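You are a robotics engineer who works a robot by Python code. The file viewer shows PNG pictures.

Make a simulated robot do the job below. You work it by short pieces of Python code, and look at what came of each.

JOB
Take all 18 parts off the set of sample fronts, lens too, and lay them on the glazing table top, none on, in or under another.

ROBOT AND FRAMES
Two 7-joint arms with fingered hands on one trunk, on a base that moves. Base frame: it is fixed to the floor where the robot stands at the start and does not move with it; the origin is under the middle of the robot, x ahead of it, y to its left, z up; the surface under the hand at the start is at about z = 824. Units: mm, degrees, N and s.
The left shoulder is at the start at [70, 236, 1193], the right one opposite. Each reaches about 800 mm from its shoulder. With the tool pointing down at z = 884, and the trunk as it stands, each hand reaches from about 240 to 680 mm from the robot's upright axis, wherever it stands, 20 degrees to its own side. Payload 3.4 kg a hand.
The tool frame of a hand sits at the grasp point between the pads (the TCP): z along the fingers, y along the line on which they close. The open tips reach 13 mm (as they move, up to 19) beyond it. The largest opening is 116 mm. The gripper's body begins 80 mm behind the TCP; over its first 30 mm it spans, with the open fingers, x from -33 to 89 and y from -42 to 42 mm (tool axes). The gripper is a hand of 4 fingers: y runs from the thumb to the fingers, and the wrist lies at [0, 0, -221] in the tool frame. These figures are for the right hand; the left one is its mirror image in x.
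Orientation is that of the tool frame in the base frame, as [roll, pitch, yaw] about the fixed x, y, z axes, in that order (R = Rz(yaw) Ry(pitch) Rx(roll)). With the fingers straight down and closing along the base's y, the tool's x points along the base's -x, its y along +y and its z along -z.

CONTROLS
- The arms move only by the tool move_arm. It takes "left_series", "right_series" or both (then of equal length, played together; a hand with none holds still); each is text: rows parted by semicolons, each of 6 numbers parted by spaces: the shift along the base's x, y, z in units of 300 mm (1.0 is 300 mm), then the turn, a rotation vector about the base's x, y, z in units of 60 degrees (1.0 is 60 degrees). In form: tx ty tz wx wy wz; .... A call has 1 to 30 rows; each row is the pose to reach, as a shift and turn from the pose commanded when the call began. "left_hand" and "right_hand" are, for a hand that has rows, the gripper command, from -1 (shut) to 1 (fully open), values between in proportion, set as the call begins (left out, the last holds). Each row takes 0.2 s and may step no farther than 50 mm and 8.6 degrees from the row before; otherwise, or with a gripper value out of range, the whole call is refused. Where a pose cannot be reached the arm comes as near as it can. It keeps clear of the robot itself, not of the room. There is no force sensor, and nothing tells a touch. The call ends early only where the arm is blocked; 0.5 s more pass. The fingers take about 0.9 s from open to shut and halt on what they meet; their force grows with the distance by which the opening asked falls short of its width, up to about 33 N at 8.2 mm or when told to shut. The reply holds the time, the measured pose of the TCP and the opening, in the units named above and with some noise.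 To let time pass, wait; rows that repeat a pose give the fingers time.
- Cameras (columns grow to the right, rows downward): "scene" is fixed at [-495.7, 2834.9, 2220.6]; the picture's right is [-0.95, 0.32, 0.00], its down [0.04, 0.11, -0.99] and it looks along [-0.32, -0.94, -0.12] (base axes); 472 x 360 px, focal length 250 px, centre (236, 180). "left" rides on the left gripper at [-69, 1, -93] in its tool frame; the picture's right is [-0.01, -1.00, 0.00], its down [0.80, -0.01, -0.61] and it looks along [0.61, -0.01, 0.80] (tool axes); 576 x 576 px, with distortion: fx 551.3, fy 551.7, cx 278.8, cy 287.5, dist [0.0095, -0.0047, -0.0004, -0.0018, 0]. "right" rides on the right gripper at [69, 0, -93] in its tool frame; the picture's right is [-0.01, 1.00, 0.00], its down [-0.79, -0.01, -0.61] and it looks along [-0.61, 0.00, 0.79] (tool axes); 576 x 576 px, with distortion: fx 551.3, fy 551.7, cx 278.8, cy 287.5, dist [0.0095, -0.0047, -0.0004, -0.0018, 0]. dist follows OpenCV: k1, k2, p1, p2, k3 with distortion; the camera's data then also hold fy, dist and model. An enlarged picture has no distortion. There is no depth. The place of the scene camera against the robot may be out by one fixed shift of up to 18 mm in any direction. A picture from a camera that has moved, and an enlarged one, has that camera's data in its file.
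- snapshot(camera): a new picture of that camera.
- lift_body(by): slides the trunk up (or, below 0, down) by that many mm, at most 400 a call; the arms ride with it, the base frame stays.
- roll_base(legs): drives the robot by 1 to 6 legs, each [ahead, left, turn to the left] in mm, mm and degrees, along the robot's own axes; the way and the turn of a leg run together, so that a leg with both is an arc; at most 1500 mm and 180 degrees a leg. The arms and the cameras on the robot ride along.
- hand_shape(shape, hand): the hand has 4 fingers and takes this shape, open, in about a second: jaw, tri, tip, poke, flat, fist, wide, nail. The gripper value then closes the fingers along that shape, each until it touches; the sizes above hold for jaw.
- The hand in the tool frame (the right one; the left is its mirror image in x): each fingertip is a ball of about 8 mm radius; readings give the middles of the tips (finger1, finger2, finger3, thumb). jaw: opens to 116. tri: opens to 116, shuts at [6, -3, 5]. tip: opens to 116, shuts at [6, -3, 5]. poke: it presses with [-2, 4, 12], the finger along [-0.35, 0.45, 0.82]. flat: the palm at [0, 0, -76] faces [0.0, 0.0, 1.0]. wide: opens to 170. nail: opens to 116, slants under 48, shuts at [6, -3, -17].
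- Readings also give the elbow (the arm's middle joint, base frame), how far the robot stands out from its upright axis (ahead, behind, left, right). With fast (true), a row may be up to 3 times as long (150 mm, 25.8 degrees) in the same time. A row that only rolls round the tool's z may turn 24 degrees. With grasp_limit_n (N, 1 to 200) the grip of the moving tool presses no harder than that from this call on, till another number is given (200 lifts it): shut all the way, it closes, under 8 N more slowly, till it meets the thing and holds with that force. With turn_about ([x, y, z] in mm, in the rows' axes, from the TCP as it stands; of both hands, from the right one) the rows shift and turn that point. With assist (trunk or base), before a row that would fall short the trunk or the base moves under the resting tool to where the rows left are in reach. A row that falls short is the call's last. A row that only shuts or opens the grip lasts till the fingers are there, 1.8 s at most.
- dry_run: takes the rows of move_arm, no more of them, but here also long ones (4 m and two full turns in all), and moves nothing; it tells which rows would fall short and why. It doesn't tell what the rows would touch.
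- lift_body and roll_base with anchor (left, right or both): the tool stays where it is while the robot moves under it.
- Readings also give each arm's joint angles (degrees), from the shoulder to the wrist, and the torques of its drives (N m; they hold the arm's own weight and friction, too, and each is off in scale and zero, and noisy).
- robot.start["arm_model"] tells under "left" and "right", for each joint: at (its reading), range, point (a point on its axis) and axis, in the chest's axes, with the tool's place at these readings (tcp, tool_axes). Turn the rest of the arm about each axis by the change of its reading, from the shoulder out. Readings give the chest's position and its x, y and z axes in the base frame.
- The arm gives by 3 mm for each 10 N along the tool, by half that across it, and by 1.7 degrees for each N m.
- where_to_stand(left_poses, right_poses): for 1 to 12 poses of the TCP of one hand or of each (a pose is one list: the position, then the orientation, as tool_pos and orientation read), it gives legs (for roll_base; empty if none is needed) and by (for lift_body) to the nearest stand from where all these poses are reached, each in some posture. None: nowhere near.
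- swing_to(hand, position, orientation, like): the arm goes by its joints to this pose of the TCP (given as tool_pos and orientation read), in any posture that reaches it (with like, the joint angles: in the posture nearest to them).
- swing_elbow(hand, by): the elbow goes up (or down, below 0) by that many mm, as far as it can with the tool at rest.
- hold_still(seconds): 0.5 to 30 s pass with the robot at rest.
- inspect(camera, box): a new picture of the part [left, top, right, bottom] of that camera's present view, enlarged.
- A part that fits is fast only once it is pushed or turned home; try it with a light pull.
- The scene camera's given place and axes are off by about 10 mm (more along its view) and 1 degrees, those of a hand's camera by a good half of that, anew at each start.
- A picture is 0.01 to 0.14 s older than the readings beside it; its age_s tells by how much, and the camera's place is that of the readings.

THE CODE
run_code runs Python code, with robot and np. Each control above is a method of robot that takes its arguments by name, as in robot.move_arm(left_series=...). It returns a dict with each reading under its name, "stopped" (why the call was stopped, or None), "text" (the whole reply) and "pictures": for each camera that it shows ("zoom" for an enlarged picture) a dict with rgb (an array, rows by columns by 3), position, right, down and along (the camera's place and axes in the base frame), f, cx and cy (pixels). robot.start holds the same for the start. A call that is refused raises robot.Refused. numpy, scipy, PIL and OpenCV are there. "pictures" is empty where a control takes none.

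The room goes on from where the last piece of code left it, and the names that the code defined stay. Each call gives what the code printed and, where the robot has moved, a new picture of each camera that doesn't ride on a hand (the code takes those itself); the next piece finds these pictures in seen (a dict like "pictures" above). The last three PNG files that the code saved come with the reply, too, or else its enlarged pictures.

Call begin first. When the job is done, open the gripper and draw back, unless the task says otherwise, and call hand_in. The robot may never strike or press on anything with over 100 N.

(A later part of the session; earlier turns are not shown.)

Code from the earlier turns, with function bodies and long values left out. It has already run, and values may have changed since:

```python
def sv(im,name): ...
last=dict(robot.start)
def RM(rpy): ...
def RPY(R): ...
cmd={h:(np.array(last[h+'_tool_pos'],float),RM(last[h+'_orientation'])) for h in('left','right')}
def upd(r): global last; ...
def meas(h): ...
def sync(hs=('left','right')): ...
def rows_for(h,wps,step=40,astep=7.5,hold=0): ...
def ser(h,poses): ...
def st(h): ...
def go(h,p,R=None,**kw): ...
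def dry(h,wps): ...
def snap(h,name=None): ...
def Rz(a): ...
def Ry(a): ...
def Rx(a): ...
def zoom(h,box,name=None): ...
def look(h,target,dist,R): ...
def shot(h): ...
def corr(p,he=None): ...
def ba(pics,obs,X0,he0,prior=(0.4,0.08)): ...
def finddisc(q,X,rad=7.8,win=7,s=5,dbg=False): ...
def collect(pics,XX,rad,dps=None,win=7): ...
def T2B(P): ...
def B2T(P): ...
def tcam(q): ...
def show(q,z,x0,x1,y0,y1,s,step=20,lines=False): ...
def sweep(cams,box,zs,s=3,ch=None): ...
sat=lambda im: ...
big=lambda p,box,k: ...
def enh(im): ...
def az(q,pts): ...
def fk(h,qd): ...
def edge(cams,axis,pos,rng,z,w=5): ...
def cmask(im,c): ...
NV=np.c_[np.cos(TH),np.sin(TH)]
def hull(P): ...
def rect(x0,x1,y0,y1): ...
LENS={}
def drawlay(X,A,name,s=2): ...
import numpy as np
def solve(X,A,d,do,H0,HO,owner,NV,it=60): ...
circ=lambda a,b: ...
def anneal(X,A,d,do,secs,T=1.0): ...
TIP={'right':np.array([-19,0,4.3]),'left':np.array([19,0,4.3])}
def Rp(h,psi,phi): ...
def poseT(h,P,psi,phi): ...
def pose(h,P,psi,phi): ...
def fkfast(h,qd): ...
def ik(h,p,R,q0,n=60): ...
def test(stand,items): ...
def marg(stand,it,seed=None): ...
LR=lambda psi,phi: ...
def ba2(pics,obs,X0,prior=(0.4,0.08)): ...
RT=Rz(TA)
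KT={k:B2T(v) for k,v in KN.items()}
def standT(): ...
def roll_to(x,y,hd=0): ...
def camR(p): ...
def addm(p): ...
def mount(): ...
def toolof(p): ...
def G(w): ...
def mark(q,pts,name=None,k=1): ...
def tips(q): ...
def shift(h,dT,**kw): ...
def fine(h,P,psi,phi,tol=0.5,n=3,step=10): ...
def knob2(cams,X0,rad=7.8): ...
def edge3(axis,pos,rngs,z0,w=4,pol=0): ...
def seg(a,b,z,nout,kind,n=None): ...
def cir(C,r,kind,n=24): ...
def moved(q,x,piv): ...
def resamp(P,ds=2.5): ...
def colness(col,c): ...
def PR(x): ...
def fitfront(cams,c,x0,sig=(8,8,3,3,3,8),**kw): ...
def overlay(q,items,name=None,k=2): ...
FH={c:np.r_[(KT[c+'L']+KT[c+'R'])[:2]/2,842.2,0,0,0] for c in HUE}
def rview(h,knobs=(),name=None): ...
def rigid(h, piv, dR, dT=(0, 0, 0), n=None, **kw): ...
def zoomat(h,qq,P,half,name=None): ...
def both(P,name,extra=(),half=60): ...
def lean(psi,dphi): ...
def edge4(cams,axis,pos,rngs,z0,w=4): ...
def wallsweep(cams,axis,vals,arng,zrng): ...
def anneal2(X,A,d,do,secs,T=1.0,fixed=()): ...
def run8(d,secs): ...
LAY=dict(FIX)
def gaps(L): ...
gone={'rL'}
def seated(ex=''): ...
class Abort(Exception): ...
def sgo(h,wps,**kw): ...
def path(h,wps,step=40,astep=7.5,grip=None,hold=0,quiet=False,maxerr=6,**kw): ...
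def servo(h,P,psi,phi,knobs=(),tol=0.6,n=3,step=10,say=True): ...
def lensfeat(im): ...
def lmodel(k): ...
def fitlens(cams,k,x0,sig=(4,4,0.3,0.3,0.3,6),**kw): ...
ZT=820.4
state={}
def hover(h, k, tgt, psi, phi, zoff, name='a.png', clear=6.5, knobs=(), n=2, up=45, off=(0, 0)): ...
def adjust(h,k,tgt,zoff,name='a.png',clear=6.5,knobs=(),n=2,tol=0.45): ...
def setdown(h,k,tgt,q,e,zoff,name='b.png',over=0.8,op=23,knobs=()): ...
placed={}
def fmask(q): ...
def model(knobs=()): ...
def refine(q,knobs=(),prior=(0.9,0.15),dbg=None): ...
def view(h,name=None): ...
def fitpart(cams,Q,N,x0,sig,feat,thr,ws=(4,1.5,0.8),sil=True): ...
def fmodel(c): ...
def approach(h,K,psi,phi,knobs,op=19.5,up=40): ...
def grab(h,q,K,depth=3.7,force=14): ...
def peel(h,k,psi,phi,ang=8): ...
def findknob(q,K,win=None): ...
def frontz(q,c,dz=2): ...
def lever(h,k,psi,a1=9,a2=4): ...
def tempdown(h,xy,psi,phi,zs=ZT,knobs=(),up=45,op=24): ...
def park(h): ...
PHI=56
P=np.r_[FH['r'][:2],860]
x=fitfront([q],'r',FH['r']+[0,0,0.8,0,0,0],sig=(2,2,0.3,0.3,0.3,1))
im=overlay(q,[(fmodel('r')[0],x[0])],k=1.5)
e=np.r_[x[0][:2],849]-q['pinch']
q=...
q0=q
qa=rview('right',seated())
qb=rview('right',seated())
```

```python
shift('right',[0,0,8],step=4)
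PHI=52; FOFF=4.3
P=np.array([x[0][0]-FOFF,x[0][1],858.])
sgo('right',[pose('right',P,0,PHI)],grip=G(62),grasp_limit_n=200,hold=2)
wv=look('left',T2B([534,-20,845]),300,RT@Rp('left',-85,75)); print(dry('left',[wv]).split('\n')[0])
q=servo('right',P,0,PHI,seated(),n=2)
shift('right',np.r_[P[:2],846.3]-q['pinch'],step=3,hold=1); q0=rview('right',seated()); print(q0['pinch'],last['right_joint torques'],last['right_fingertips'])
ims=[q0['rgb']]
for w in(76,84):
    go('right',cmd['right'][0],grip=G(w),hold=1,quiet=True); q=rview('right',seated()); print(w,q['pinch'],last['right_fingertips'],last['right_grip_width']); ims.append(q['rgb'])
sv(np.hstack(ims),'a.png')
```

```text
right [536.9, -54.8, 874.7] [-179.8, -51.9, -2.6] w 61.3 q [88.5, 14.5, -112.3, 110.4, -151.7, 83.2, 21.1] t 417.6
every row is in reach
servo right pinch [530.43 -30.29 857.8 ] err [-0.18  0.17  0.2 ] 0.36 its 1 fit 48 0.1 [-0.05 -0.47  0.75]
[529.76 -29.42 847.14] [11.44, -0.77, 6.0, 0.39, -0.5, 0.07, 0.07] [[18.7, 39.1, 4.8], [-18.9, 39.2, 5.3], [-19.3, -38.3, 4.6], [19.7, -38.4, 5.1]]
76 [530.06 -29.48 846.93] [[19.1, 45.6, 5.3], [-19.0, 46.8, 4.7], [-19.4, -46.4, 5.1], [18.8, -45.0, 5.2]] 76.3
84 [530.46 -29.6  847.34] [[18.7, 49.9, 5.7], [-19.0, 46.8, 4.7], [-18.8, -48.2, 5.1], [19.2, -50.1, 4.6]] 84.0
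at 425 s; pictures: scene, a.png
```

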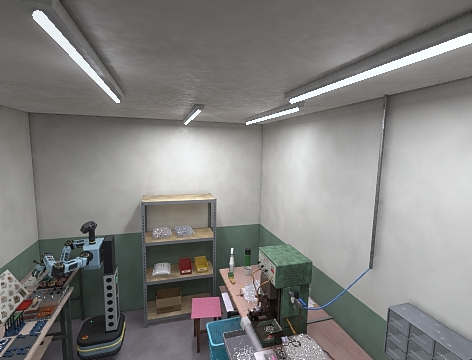

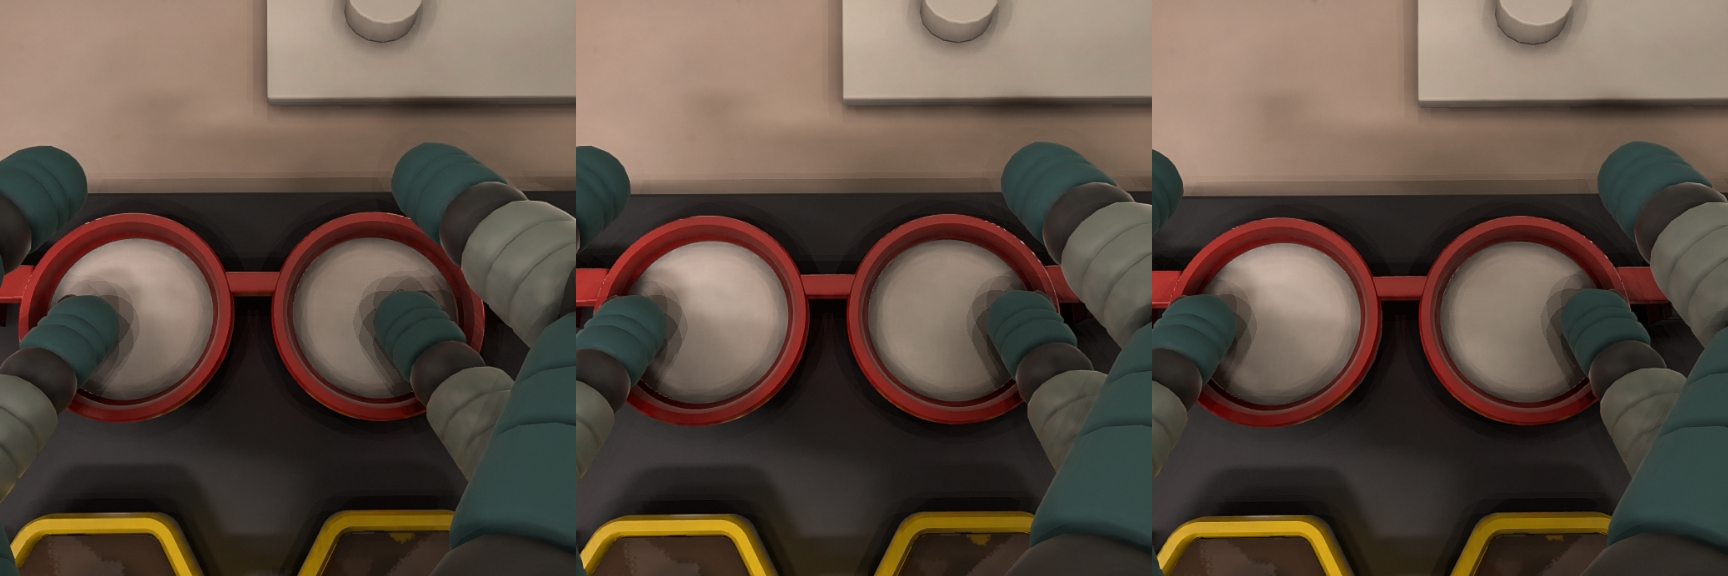

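```python
shift('right',[0,0,7],step=2,hold=1); qb=rview('right',seated()); print(qb['pinch'],last['right_fingertips']); xb=fitfront([qb],'r',FH['r']+[0,0,5,0,0,0],sig=(2,2,4,2,4,2)); print(xb)
r=upd(robot.hold_still(seconds=2)); qc=rview('right',seated()); print(fitfront([qc],'r',xb[0],sig=(2,2,4,2,4,2)))
sv(np.hstack([overlay(qb,[(fmodel('r')[0],xb[0])],k=1.5),overlay(qc,[],k=1.5)]),'a.png')
```

```text
[530.26 -29.79 853.32] [[18.7, 49.9, 5.7], [-19.3, 50.0, 4.1], [-19.0, -50.6, 5.4], [19.2, -50.1, 4.6]]
(array([534.59, -29.98, 842.04,  -0.09,  -1.51,   0.05]), 107, 0.1)
(array([534.62, -30.02, 841.93,  -0.08,  -1.73,   0.06]), 108, 0.09)
at 429 s; pictures: scene, a.png
```

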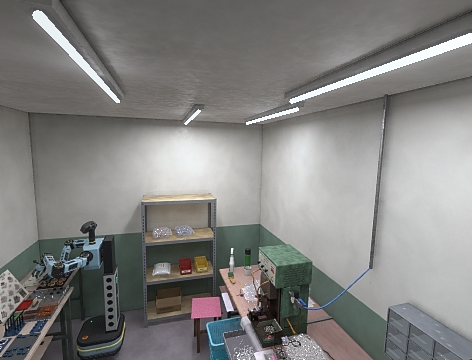

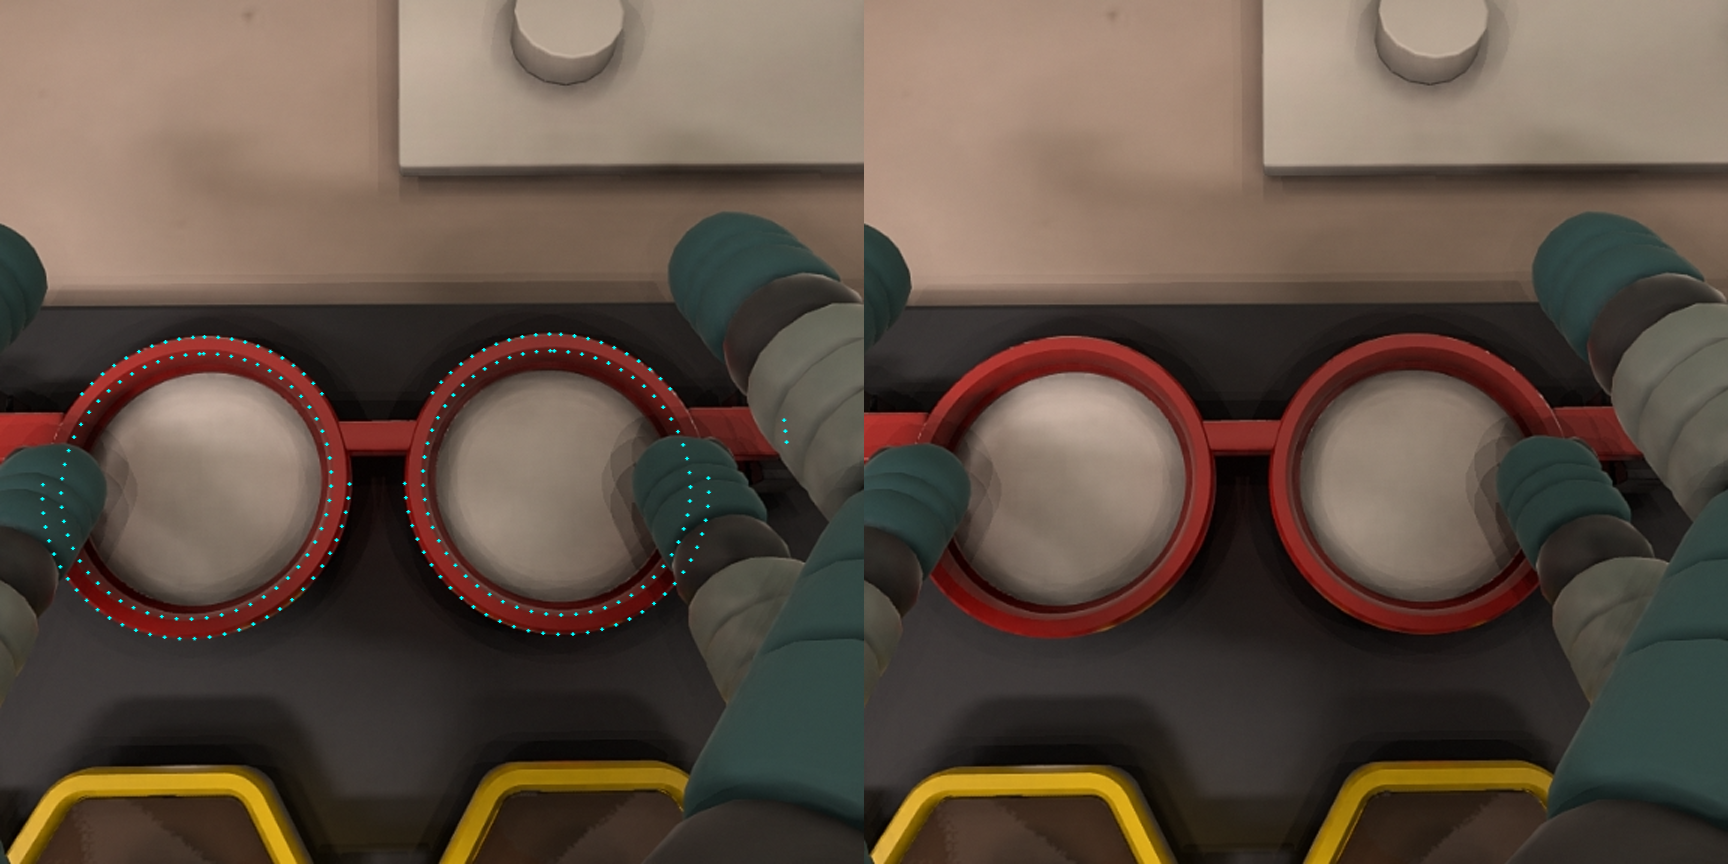

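```python
sgo('right',[pose('right',[532,-29.6,885],0,PHI)],grip=G(22),step=8)
wv=look('left',T2B([545,-29,870]),250,RT@Rp('left',-88,85)); print(wv[0]); sgo('left',[wv],grip=1); print(last['left_elbow'])
ql=rview('left',seated()); z1=zoomat('left',ql,np.array([534,2,840.]),60); z2=zoomat('left',ql,np.array([538,-20,888.]),60)
r=upd(robot.hand_shape(shape='nail',hand='right')); go('right',cmd['right'][0],grip=G(22),hold=2); print(last['right_fingertips'])
z3=zoomat('left',ql,np.array([522,-20,900.]),80); qn=view('right')
sv(np.vstack([np.hstack([ql['rgb'],z1['rgb'],z2['rgb']]),np.hstack([snap('left')['rgb'],z3['rgb'],qn['rgb']])]),'a.png')
```

```text
right [538.6, -54.1, 901.4] [-179.9, -51.9, -2.5] w 21.8 q [91.0, 15.5, -109.4, 112.0, -148.3, 84.4, 18.7] t 430.4
[543.23  43.49 961.49]
left [544.7, 42.9, 962.9] [-178.2, 84.9, 91.1] w 115.8 q [32.3, 40.6, -31.7, 83.5, -48.6, 69.9, -172.6] t 434.4
[255.3, 355.8, 973.6]
right [538.4, -53.9, 901.8] [-179.9, -52.0, -2.6] w 22.3 q [90.7, 15.3, -109.8, 111.7, -148.8, 84.3, 19.1] t 437.9
[[19.6, 19.2, -17.3], [-18.7, 19.3, -16.3], [-19.1, -18.8, -18.3], [19.1, -19.1, -16.8]]
at 438 s; pictures: scene, a.png
```

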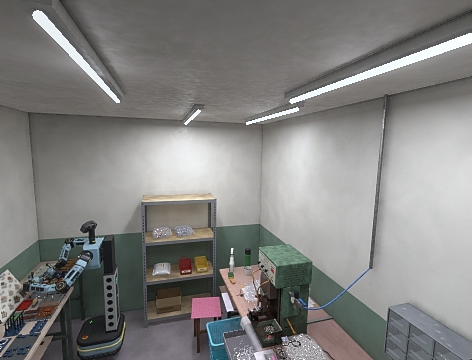

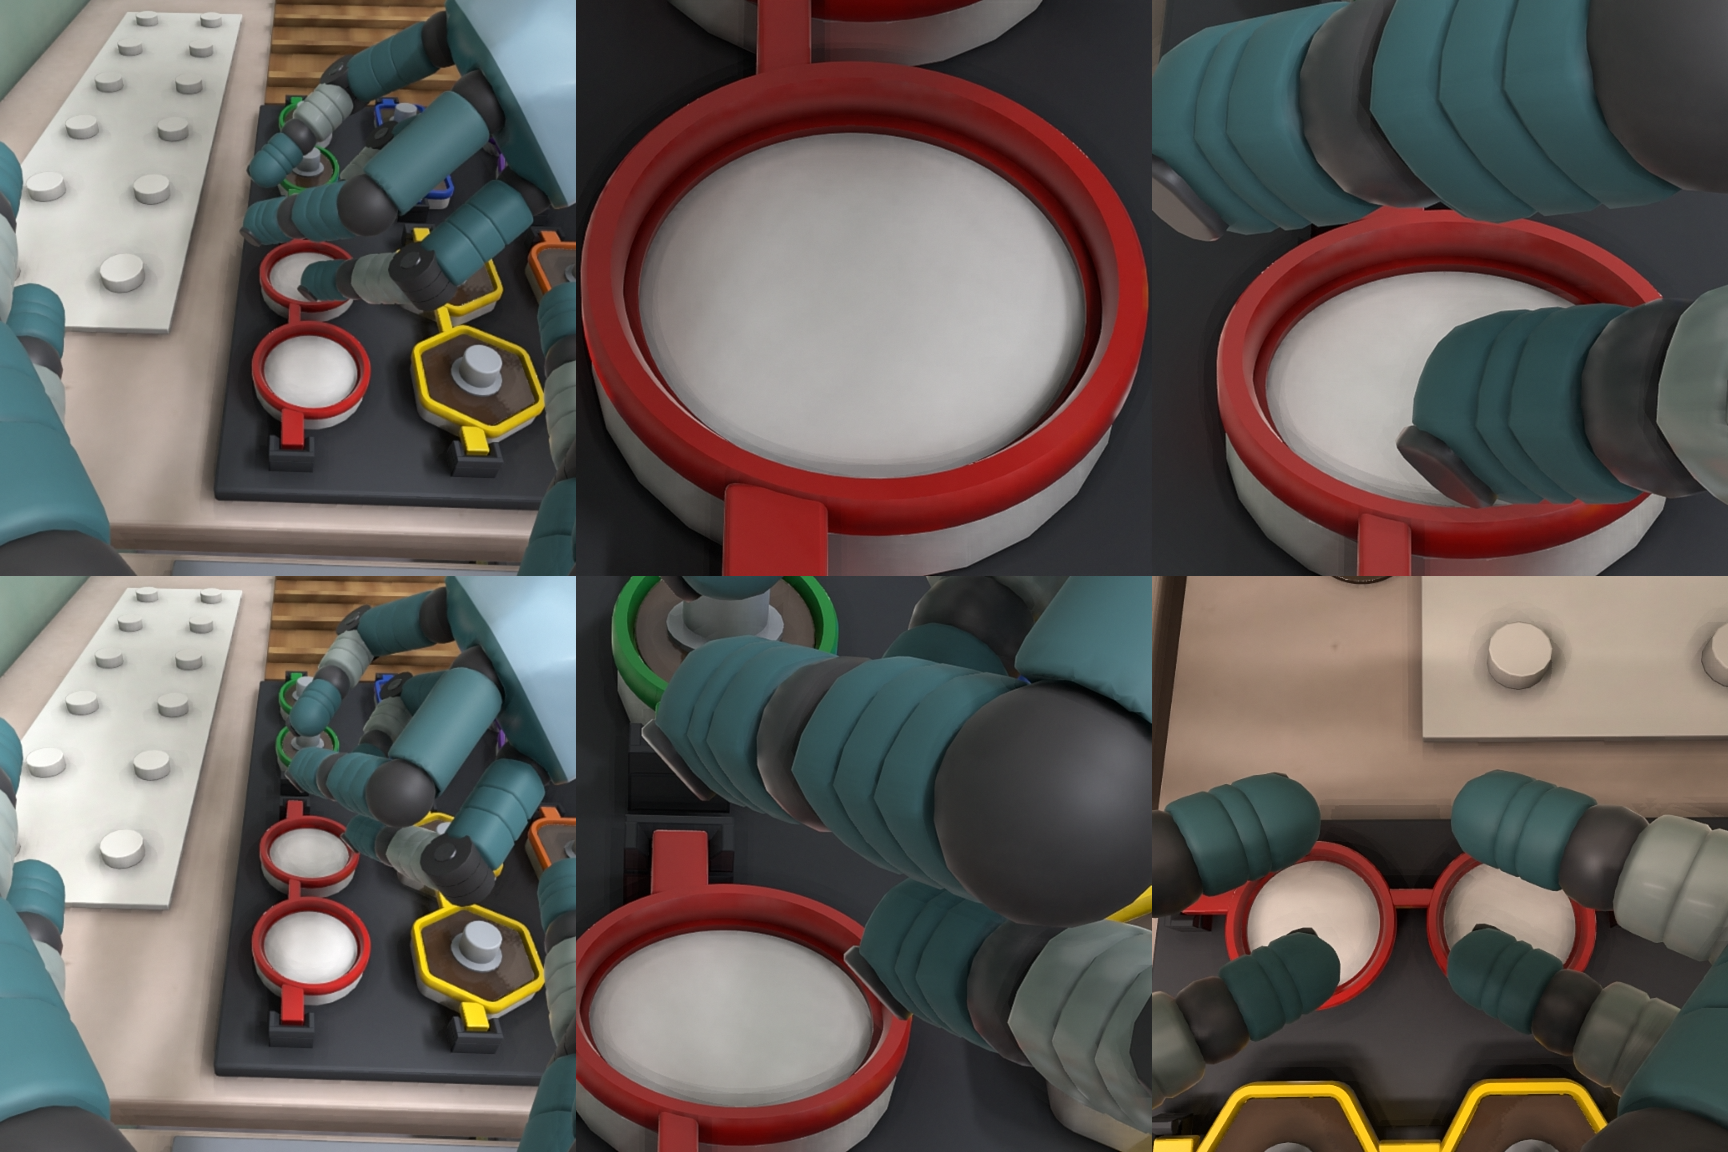

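```python
sgo('left',[pose('left',[520,120,980],-70,55)],quiet=True); park('left')
shift('right',[0,0,35],step=15)
r=upd(robot.hand_shape(shape='wide',hand='right')); print(r['right_fingertips'],r['right_grip_width'])
ims=[]
for w in(170,150,135,120,105):
    go('right',cmd['right'][0],grip=-1+2*w/170,hold=1,quiet=True); print(w,last['right_fingertips'],last['right_grip_width'])
    if w in(135,105): ims.append(snap('right')['rgb'])
go('right',cmd['right'][0],grip=-1+2*120/170,hold=1,quiet=True)
wv=look('left',T2B([540,-29,930]),330,RT@Rp('left',-60,60)); print(wv[0]); sgo('left',[wv],grip=1)
ql=rview('left',seated()); ims.append(ql['rgb']); sv(np.hstack(ims),'a.png')
```

```text
[[19.4, 91.9, -10.3], [-19.3, 91.1, -11.1], [-19.0, -90.0, -9.7], [19.4, -91.6, -11.8]] 164.8
170 [[19.5, 95.0, -13.6], [-19.3, 91.1, -11.1], [-18.9, -93.7, -12.8], [18.7, -94.1, -13.0]] 168.8
150 [[19.6, 81.9, -5.9], [-19.1, 82.5, -6.4], [-19.7, -83.3, -5.9], [19.2, -81.7, -6.3]] 148.6
135 [[19.4, 75.3, -0.4], [-18.9, 74.6, -0.6], [-19.2, -74.5, -0.5], [19.1, -75.1, -1.5]] 137.0
120 [[19.2, 67.6, 3.1], [-19.4, 69.7, 4.0], [-19.4, -68.9, 3.3], [19.0, -68.2, 2.8]] 123.7
105 [[19.0, 59.5, 4.9], [-19.4, 59.9, 4.8], [-18.5, -59.1, 4.7], [19.2, -60.1, 5.6]] 105.5
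[ 499.92   17.2  1128.24]
left [500.1, 19.2, 1126.3] [179.7, 60.1, 117.4] w 115.8 q [57.3, 56.3, -34.2, 126.2, -90.5, 62.3, -88.6] t 452.8
at 453 s; pictures: scene, a.png
```

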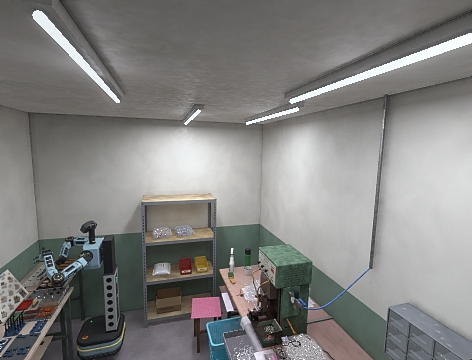

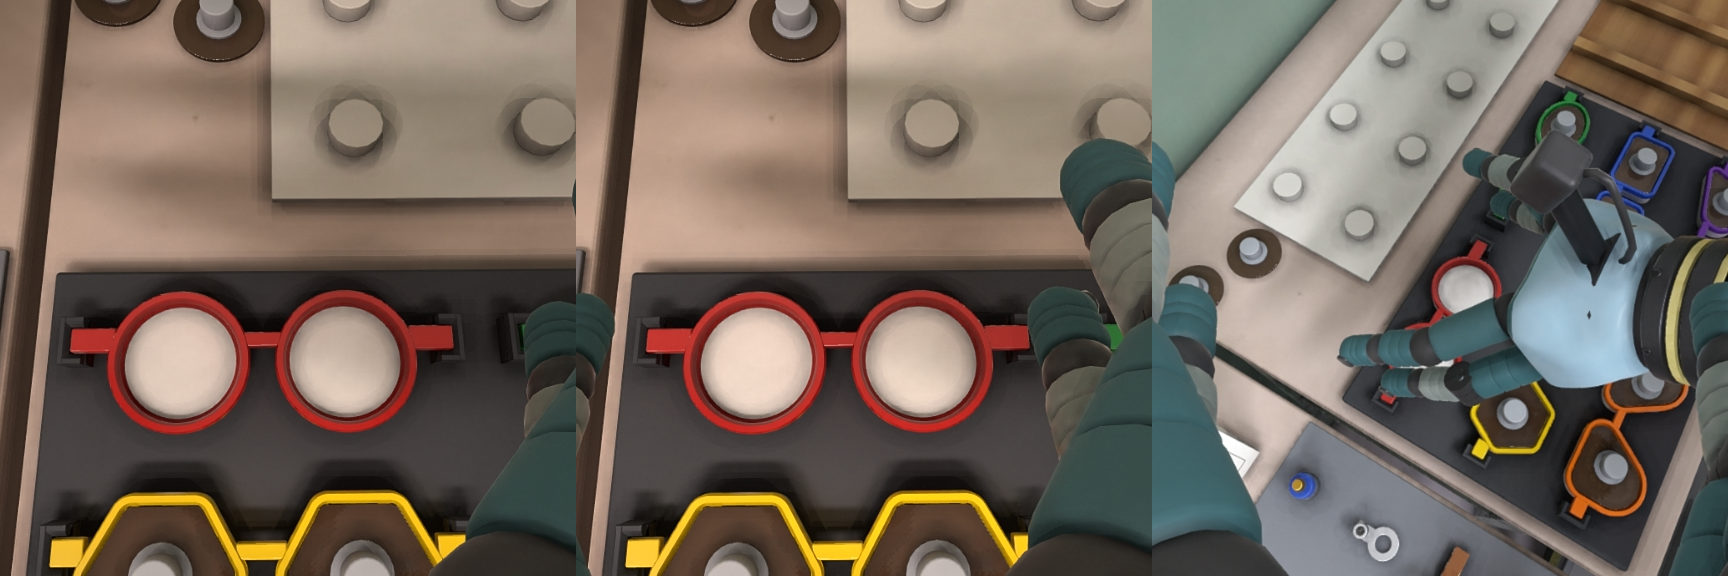

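```python
GW=lambda w:-1+2*w/170
wv=look('left',T2B([534,0,850]),300,RT@Rp('left',-95,65)); sgo('left',[wv],quiet=True)
x0=np.array([534.6,-30.0]); FX=-11.5
P=np.array([x0[0]+FX+0.6,x0[1],858.])
sgo('right',[pose('right',P,0,PHI)],grip=GW(123),step=12)
q=servo('right',P,0,PHI,seated(),n=2)
shift('right',np.r_[P[:2],843.8]-q['pinch'],step=3,hold=1); q0=rview('right',seated()); print(q0['pinch'],last['right_joint torques'],last['right_fingertips'])
ql=view('left'); z1=zoomat('left',ql,np.array([528,30,842.]),55)
go('right',cmd['right'][0],grip=GW(104),grasp_limit_n=6,hold=1,quiet=True); qa=rview('right',seated()); print(qa['pinch'],last['right_fingertips']); print(fitfront([qa],'r',FH['r']+[0,0,0.8,0,0,0],sig=(2,2,2,2,3,2)))
z2=zoomat('left',ql,np.array([528,30,842.]),55)
shift('right',[0,0,8],step=2,hold=1); qb=rview('right',seated()); print(qb['pinch'],last['right_fingertips']); print(frontz(qb,'r'))
z3=zoomat('left',ql,np.array([528,30,842.]),55)
sv(np.vstack([np.hstack([q0['rgb'],qa['rgb'],qb['rgb']]),np.hstack([z1['rgb'],z2['rgb'],z3['rgb']])]),'a.png')
```

```text
right [529.3, -53.3, 874.8] [-179.8, -52.0, -2.6] w 123.5 q [87.5, 14.2, -112.2, 110.9, -152.6, 84.4, 21.6] t 456.6
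servo right pinch [524.   -30.42 857.89] err [-0.3   0.42  0.11] 0.23 its 1 fit 82 0.12 [-0.78  0.84  0.04]
[523.65 -30.13 844.6 ] [12.69, -0.01, 6.43, 0.77, -0.75, 0.18, 0.06] [[19.4, 68.5, 3.6], [-19.7, 69.4, 3.3], [-18.7, -68.8, 3.2], [19.1, -69.1, 2.1]]
[523.17 -30.35 844.94] [[19.1, 52.6, 8.0], [-19.0, 61.3, 4.8], [-19.3, -62.6, 5.6], [18.9, -57.0, 7.6]]
(array([535.08, -28.86, 843.16,  -0.47,   0.49,  -0.38]), 100, 0.1)
[523.35 -30.39 851.56] [[19.1, 52.6, 8.0], [-19.0, 61.3, 4.8], [-19.3, -62.6, 5.6], [18.9, -57.0, 7.6]]
(array([535.58, -28.87, 848.16,   0.09,   0.42,  -0.06]), 111, 0.1)
at 474 s; pictures: scene, a.png
```

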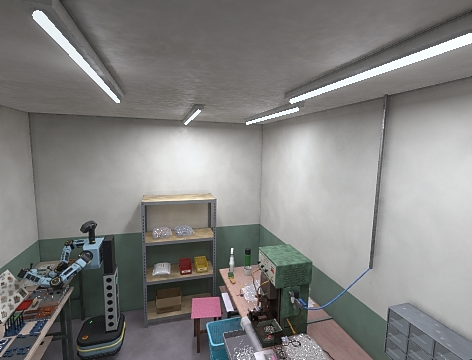

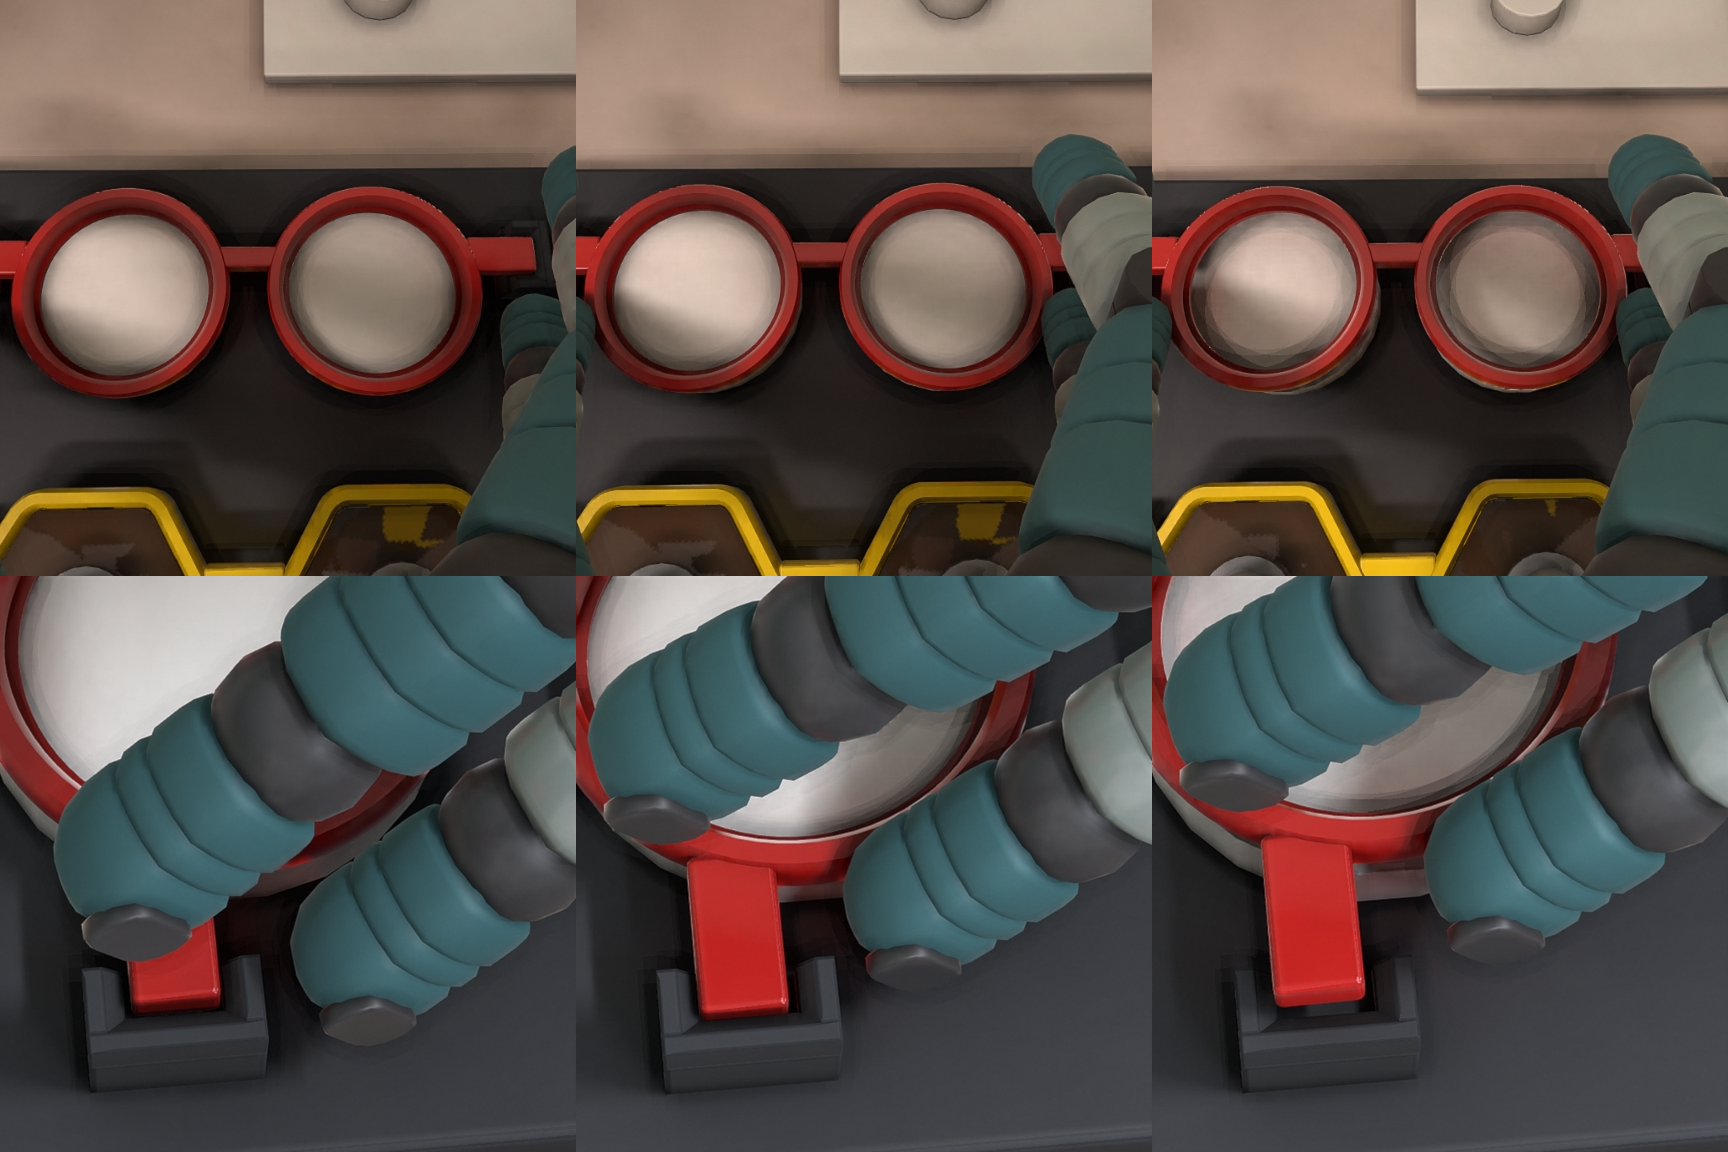

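```python
xh=frontz(qb,'r')[0]
for i in range(3):
    upd(robot.hold_still(seconds=3)); q=rview('right',seated()); xx=fitfront([q],'r',xh,sig=(2,2,3,2,4,2)); print(last['time_s'],xx,xx[0][:3]-q['pinch'],last['right_fingertips'])
```

```text
479.7 (array([535.61, -28.9 , 848.37,   0.06,   1.37,  -0.09]), 108, 0.07) [12.24  1.51 -3.18] [[19.1, 52.6, 8.0], [-19.0, 61.3, 4.8], [-19.3, -62.6, 5.6], [18.9, -57.0, 7.6]]
485.1 (array([535.6 , -28.9 , 848.37,   0.03,   1.37,  -0.09]), 108, 0.07) [12.24  1.51 -3.16] [[19.1, 52.6, 8.0], [-19.0, 61.3, 4.8], [-19.3, -62.6, 5.6], [18.9, -57.0, 7.6]]
490.5 (array([535.6 , -28.89, 848.38,   0.05,   1.39,  -0.09]), 108, 0.07) [12.24  1.51 -3.16] [[19.1, 52.6, 8.0], [-19.0, 61.3, 4.8], [-19.3, -62.6, 5.6], [18.9, -57.0, 7.6]]
at 491 s; pictures: scene
```

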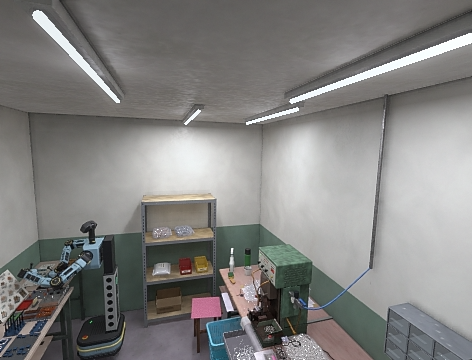

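```python
sgo('left',[pose('left',[510,130,990],-60,50)],quiet=True); park('left')
def fhover(h,c,tgt,psi,phi,off,clear=7.0,via=(),n=2,name='a.png'):
    # off: front centre (rim top) minus pinch, in the axes of the front
    R=Rz(tgt[2]); P=np.array([tgt[0],tgt[1],ZT+5+clear])-R@off
    sgo(h,list(via)+[pose(h,np.r_[P[:2]-R[:2,0]*6,858],psi,phi)],step=12,astep=4,quiet=True); sgo(h,[pose(h,P-R[:,0]*2,psi,phi)],step=4,quiet=True,hold=1)
    return fadjust(h,c,tgt,off,clear,n,name)
def fadjust(h,c,tgt,off,clear=7.0,n=2,name='a.png'):
    R=Rz(tgt[2])
    for i in range(n+1):
        q=rview(h); x,m,r_=fitfront([q],c,np.r_[q['pinch']+R@off,0,0,tgt[2]],sig=(2.5,2.5,1.5,1.5,3,2))
        e=np.array([tgt[0]-x[0],tgt[1]-x[1],ZT+5+clear-x[2]]); dy=tgt[2]-x[5]
        print('front',x,m,r_,'pinch',q['pinch'],'fit',q['fit'][0],round(q['fit'][1],2),'err',e,round(dy,2))
        if m<25 or np.linalg.norm(e)>7 or abs(dy)>5: overlay(q,[(fmodel(c)[0],x)],name); raise Abort('front fit')
        if (np.linalg.norm(e[:2])<0.6 and abs(dy)<0.5) or i==n: break
        rigid(h,TIP[h]+q['RT'].T@(R@off),Rz(dy if abs(dy)>0.3 else 0),[e[0],e[1],e[2] if abs(e[2])>1.5 else 0])
    overlay(q,[(fmodel(c)[0],x)],name,k=1.5); print(last[h+'_elbow'],last['stands out']); return q,x,e
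off=np.array([12.2,1.5,-3.2])
shift('right',[0,0,7],step=2)
q,x,e=fhover('right','r',LAY['r'],0,PHI,off,via=[pose('right',[590,-35,859],0,PHI)])
```

```text
front [ 771.15 -103.45  830.09    0.42    4.23    0.16] 106 0.09 pinch [ 758.38 -105.12  834.62] fit 18 0.24 err [ 1.15 -1.55  2.31] -0.16
front [ 771.68 -105.72  833.29    0.42    4.37    0.1 ] 106 0.09 pinch [ 758.91 -107.37  837.85] fit 17 0.34 err [ 0.62  0.72 -0.89] -0.1
front [ 772.14 -104.56  832.23    0.38    4.4     0.13] 106 0.09 pinch [ 759.37 -106.21  836.8 ] fit 18 0.33 err [ 0.16 -0.44  0.17] -0.13
[355.7, -308.0, 1099.9] [766.0, 263.0, 525.0, 330.0]
at 516 s; pictures: scene, a.png
```

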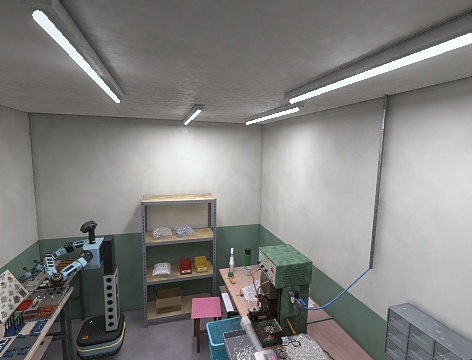

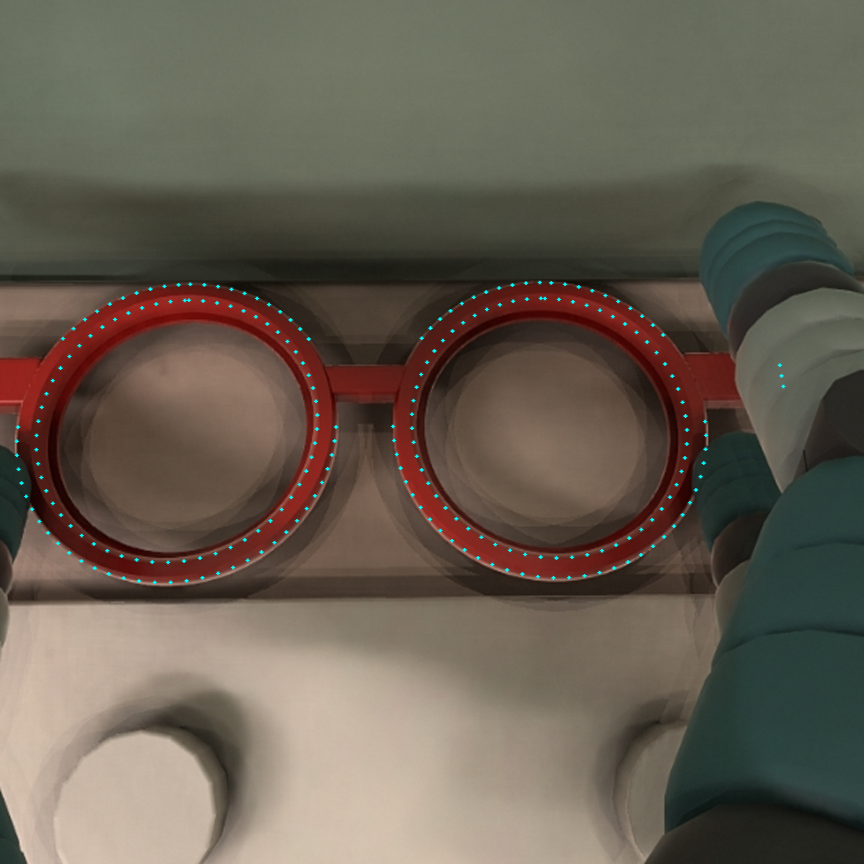

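```python
def fdown(h,c,tgt,q,x,e,wopen,name='b.png',over=0.6,back=(-12,0,25)):
    shift(h,[e[0]*.6,e[1]*.6,ZT+5-over-x[2]],step=2,hold=1); q0=rview(h); x1=fitfront([q0],c,np.r_[x[:2],ZT+5,0,0,x[5]],sig=(2,2,2,1.5,3,2)); print('down',q0['pinch'],x1)
    go(h,cmd[h][0],grip=GW(wopen),hold=1,quiet=True)
    shift(h,[0,0,9],step=3); shift(h,Rz(tgt[2])@np.array(back,float),step=12); q=rview(h)
    x2,m,r_=fitfront([q],c,np.r_[x[:2],ZT+5,0,0,x[5]],sig=(3,3,2,1.5,3,2)); print('placed',c,x2,m,r_,'target',tgt); placed[c]=(x2[0],x2[1],x2[5])
    sv(np.hstack([overlay(q0,[],k=1.5),overlay(q,[(fmodel(c)[0],x2)],k=1.5)]),name); return q
q=fdown('right','r',LAY['r'],q,x,e,121)
```

```text
down [ 759.64 -107.12  829.91] (array([ 772.55, -105.46,  825.52,    0.38,    1.83,    0.13]), 108, 0.09)
placed r [ 772.36 -106.31  824.46    0.     -0.83    0.2 ] 124 0.09 target (772.3, -105, 0)
at 526 s; pictures: scene, b.png
```

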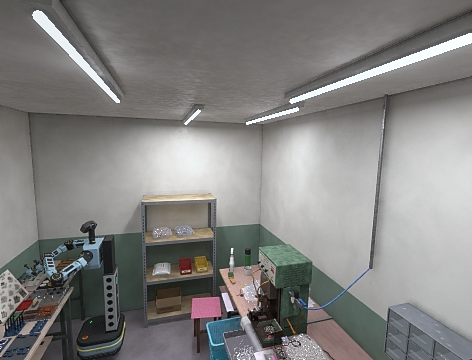

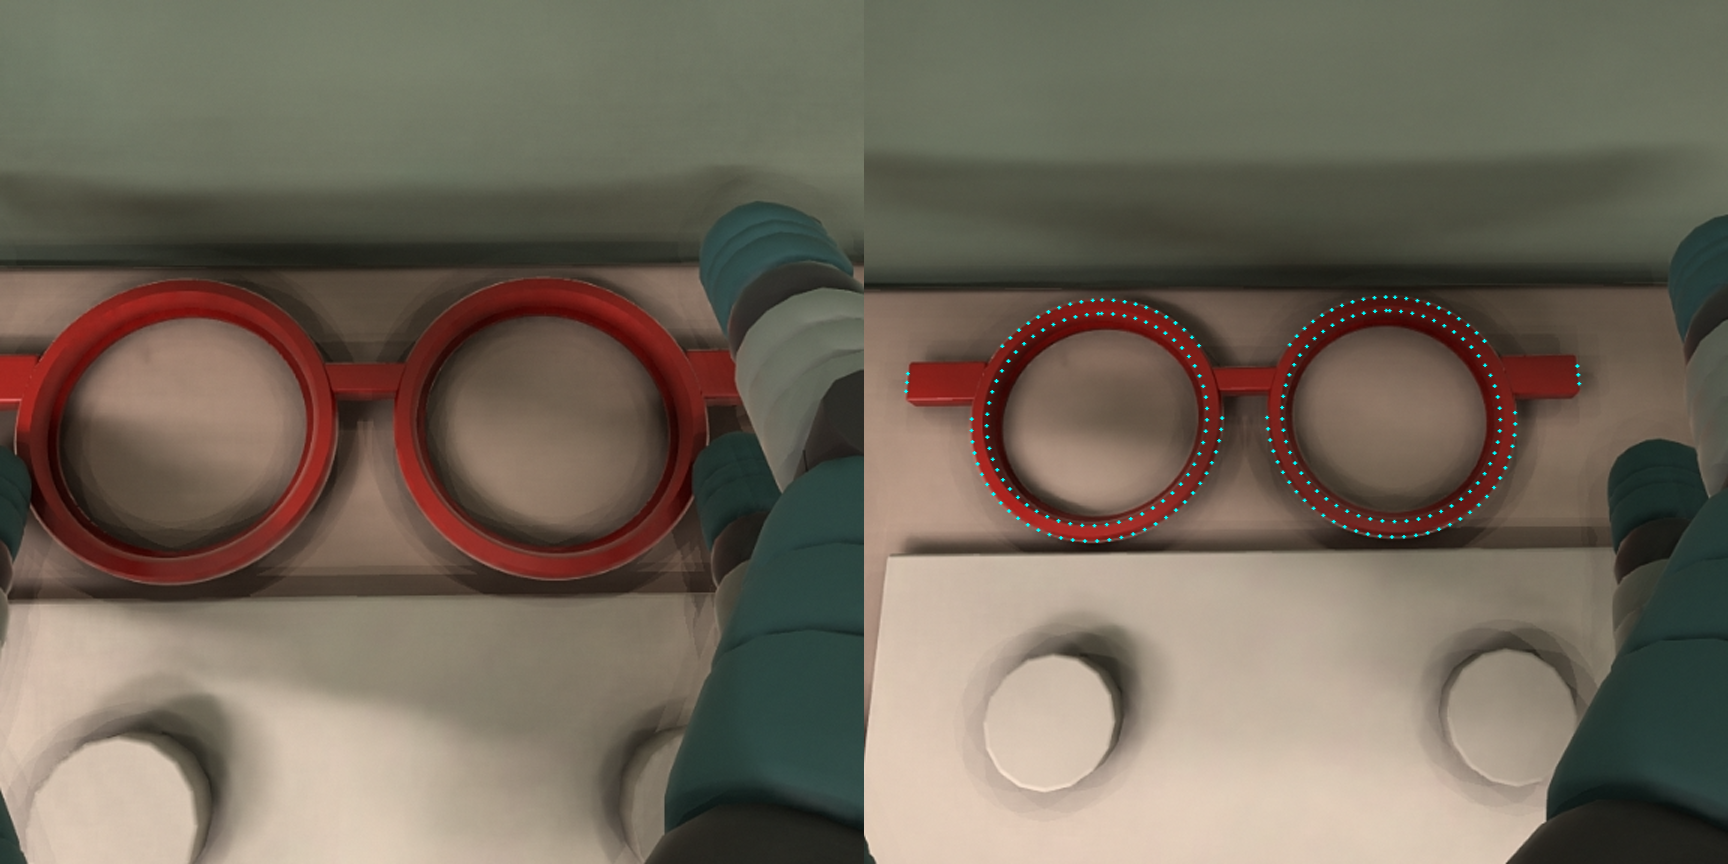

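```python
sgo('right',[pose('right',[700,-150,920],0,45)],quiet=True); park('right'); upd(robot.hand_shape(shape='jaw',hand='right')); go('right',cmd['right'][0],grip=G(20),quiet=True); print(last['right_elbow'],last['stands out'])
def nailmargin(k,A,psi,phi=50,w=19.5):
    Hh=(LENS[k]@Rz(A-psi)[:2,:2].T@NV.T).max(0); fx=9.5*np.sin(np.radians(phi))*0.7
    return min((Hh-NV@np.array([fx,s*w])).min() for s in(1,-1))
for k in('pL','oR','oL','yL','yR','pR'): print(k,LAY[k][2],[(p,round(nailmargin(k,LAY[k][2],p),1)) for p in range(-45,46,15)])
def extract(h,k,op=18.5,depth=3.5,psi=None):
    psi=psi if psi is not None else (-90 if k[1]=='L' else 90); K=KT[k].copy()
    q,d=approach(h,K,psi,5,seated(k[0]),op=op)
    if d is None or np.linalg.norm(d['P']-K)>2.0: mark(q,tips(q)+[(K,7.8)],'a.png',1.5); raise Abort('knob')
    q0=grab(h,q,(d['P']+K)/2,depth=depth)
    qa,qb,x=lever(h,k,psi); state['ims']=[q0['rgb'],qa['rgb'],qb['rgb']]; sv(np.hstack(state['ims']),'a.png')
    if x[0][2]>845.2 or x[1]<12: raise Abort('front may have risen')
    gone.add(k); rigid(h,TIP[h],lean(psi,7),[0,0,12],n=3); shift(h,[0,0,20],step=15)
PED={'L':(534.5,1.9),'R':(534.5,-61.1)}; ZP=838.0
sgo('left',[pose('left',[450,20,950],30,15),pose('left',KT['oR']+[0,0,60],90,5)],quiet=True); st('left')
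extract('left','oR')
q0,q1_,K=tempdown('left',PED['R'],90-45,5,zs=ZP,knobs=seated('o'),up=25,op=22)
sv(np.hstack([q0['rgb'],q1_['rgb']]),'b.png')
```

```text
[200.2, -526.0, 1184.5] [593.0, 263.0, 524.0, 548.0]
pL -15.0 [(-45, np.float64(2.8)), (-30, np.float64(3.7)), (-15, np.float64(2.2)), (0, np.float64(0.0)), (15, np.float64(-3.0)), (30, np.float64(-5.0)), (45, np.float64(-5.7))]
oR -45.0 [(-45, np.float64(1.5)), (-30, np.float64(-1.5)), (-15, np.float64(-3.6)), (0, np.float64(-4.7)), (15, np.float64(-4.4)), (30, np.float64(-2.8)), (45, np.float64(-0.6))]
oL 0.0 [(-45, np.float64(-4.7)), (-30, np.float64(-3.6)), (-15, np.float64(-1.5)), (0, np.float64(1.5)), (15, np.float64(4.5)), (30, np.float64(5.2)), (45, np.float64(4.4))]
yL 0.0 [(-45, np.float64(2.5)), (-30, np.float64(3.1)), (-15, np.float64(3.0)), (0, np.float64(3.5)), (15, np.float64(2.8)), (30, np.float64(3.4)), (45, np.float64(2.7))]
yR -15.0 [(-45, np.float64(3.4)), (-30, np.float64(2.8)), (-15, np.float64(3.5)), (0, np.float64(3.0)), (15, np.float64(3.1)), (30, np.float64(2.5)), (45, np.float64(3.2))]
pR -45.0 [(-45, np.float64(2.2)), (-30, np.float64(3.7)), (-15, np.float64(2.8)), (0, np.float64(-0.5)), (15, np.float64(-3.3)), (30, np.float64(-5.0)), (45, np.float64(-5.7))]
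left [384.0, -60.5, 919.5] [-179.9, 5.0, -92.5] w 115.8 q [85.6, 15.2, -86.8, 108.5, -93.3, 98.1, 93.2] t 536.7
servo left pinch [386.51 -61.93 864.33] err [ 0.08 -0.64 -0.46] 0.15 its 1 fit 59 0.13 [-0.77 -0.37 -0.2 ]
knob seen at (array([386.69, -62.82, 853.87]), 35, 0.1) expected [386.59 -62.56 853.87]
at knob [387.03 -62.2  851.98] (42, 0.07991057243396071)
tips [[-18.6, 4.0, -0.3], [18.4, 12.3, 4.1], [18.8, -12.7, 3.7], [-19.1, -6.0, 1.2]]
levered [387.23 -61.58 855.98] [[-19.1, 4.7, 1.0], [18.4, 12.3, 4.1], [19.4, -12.8, 4.4], [-19.1, -6.0, 1.2]]
pinch [387.01 -62.75 858.47] (64, 0.09524006769861) front (array([386.82, -30.29, 841.9 ,  -0.2 ,  -0.01,  -0.55]), 31, 0.12)
down [534.58 -61.85 850.19] aim 849.9 (9, 0.1353975968674202)
knob at {'P': array([532.24, -59.78, 852.6 ]), 'r': 35, 'sd': 0.08}
at 561 s; pictures: scene, a.png, b.png
```

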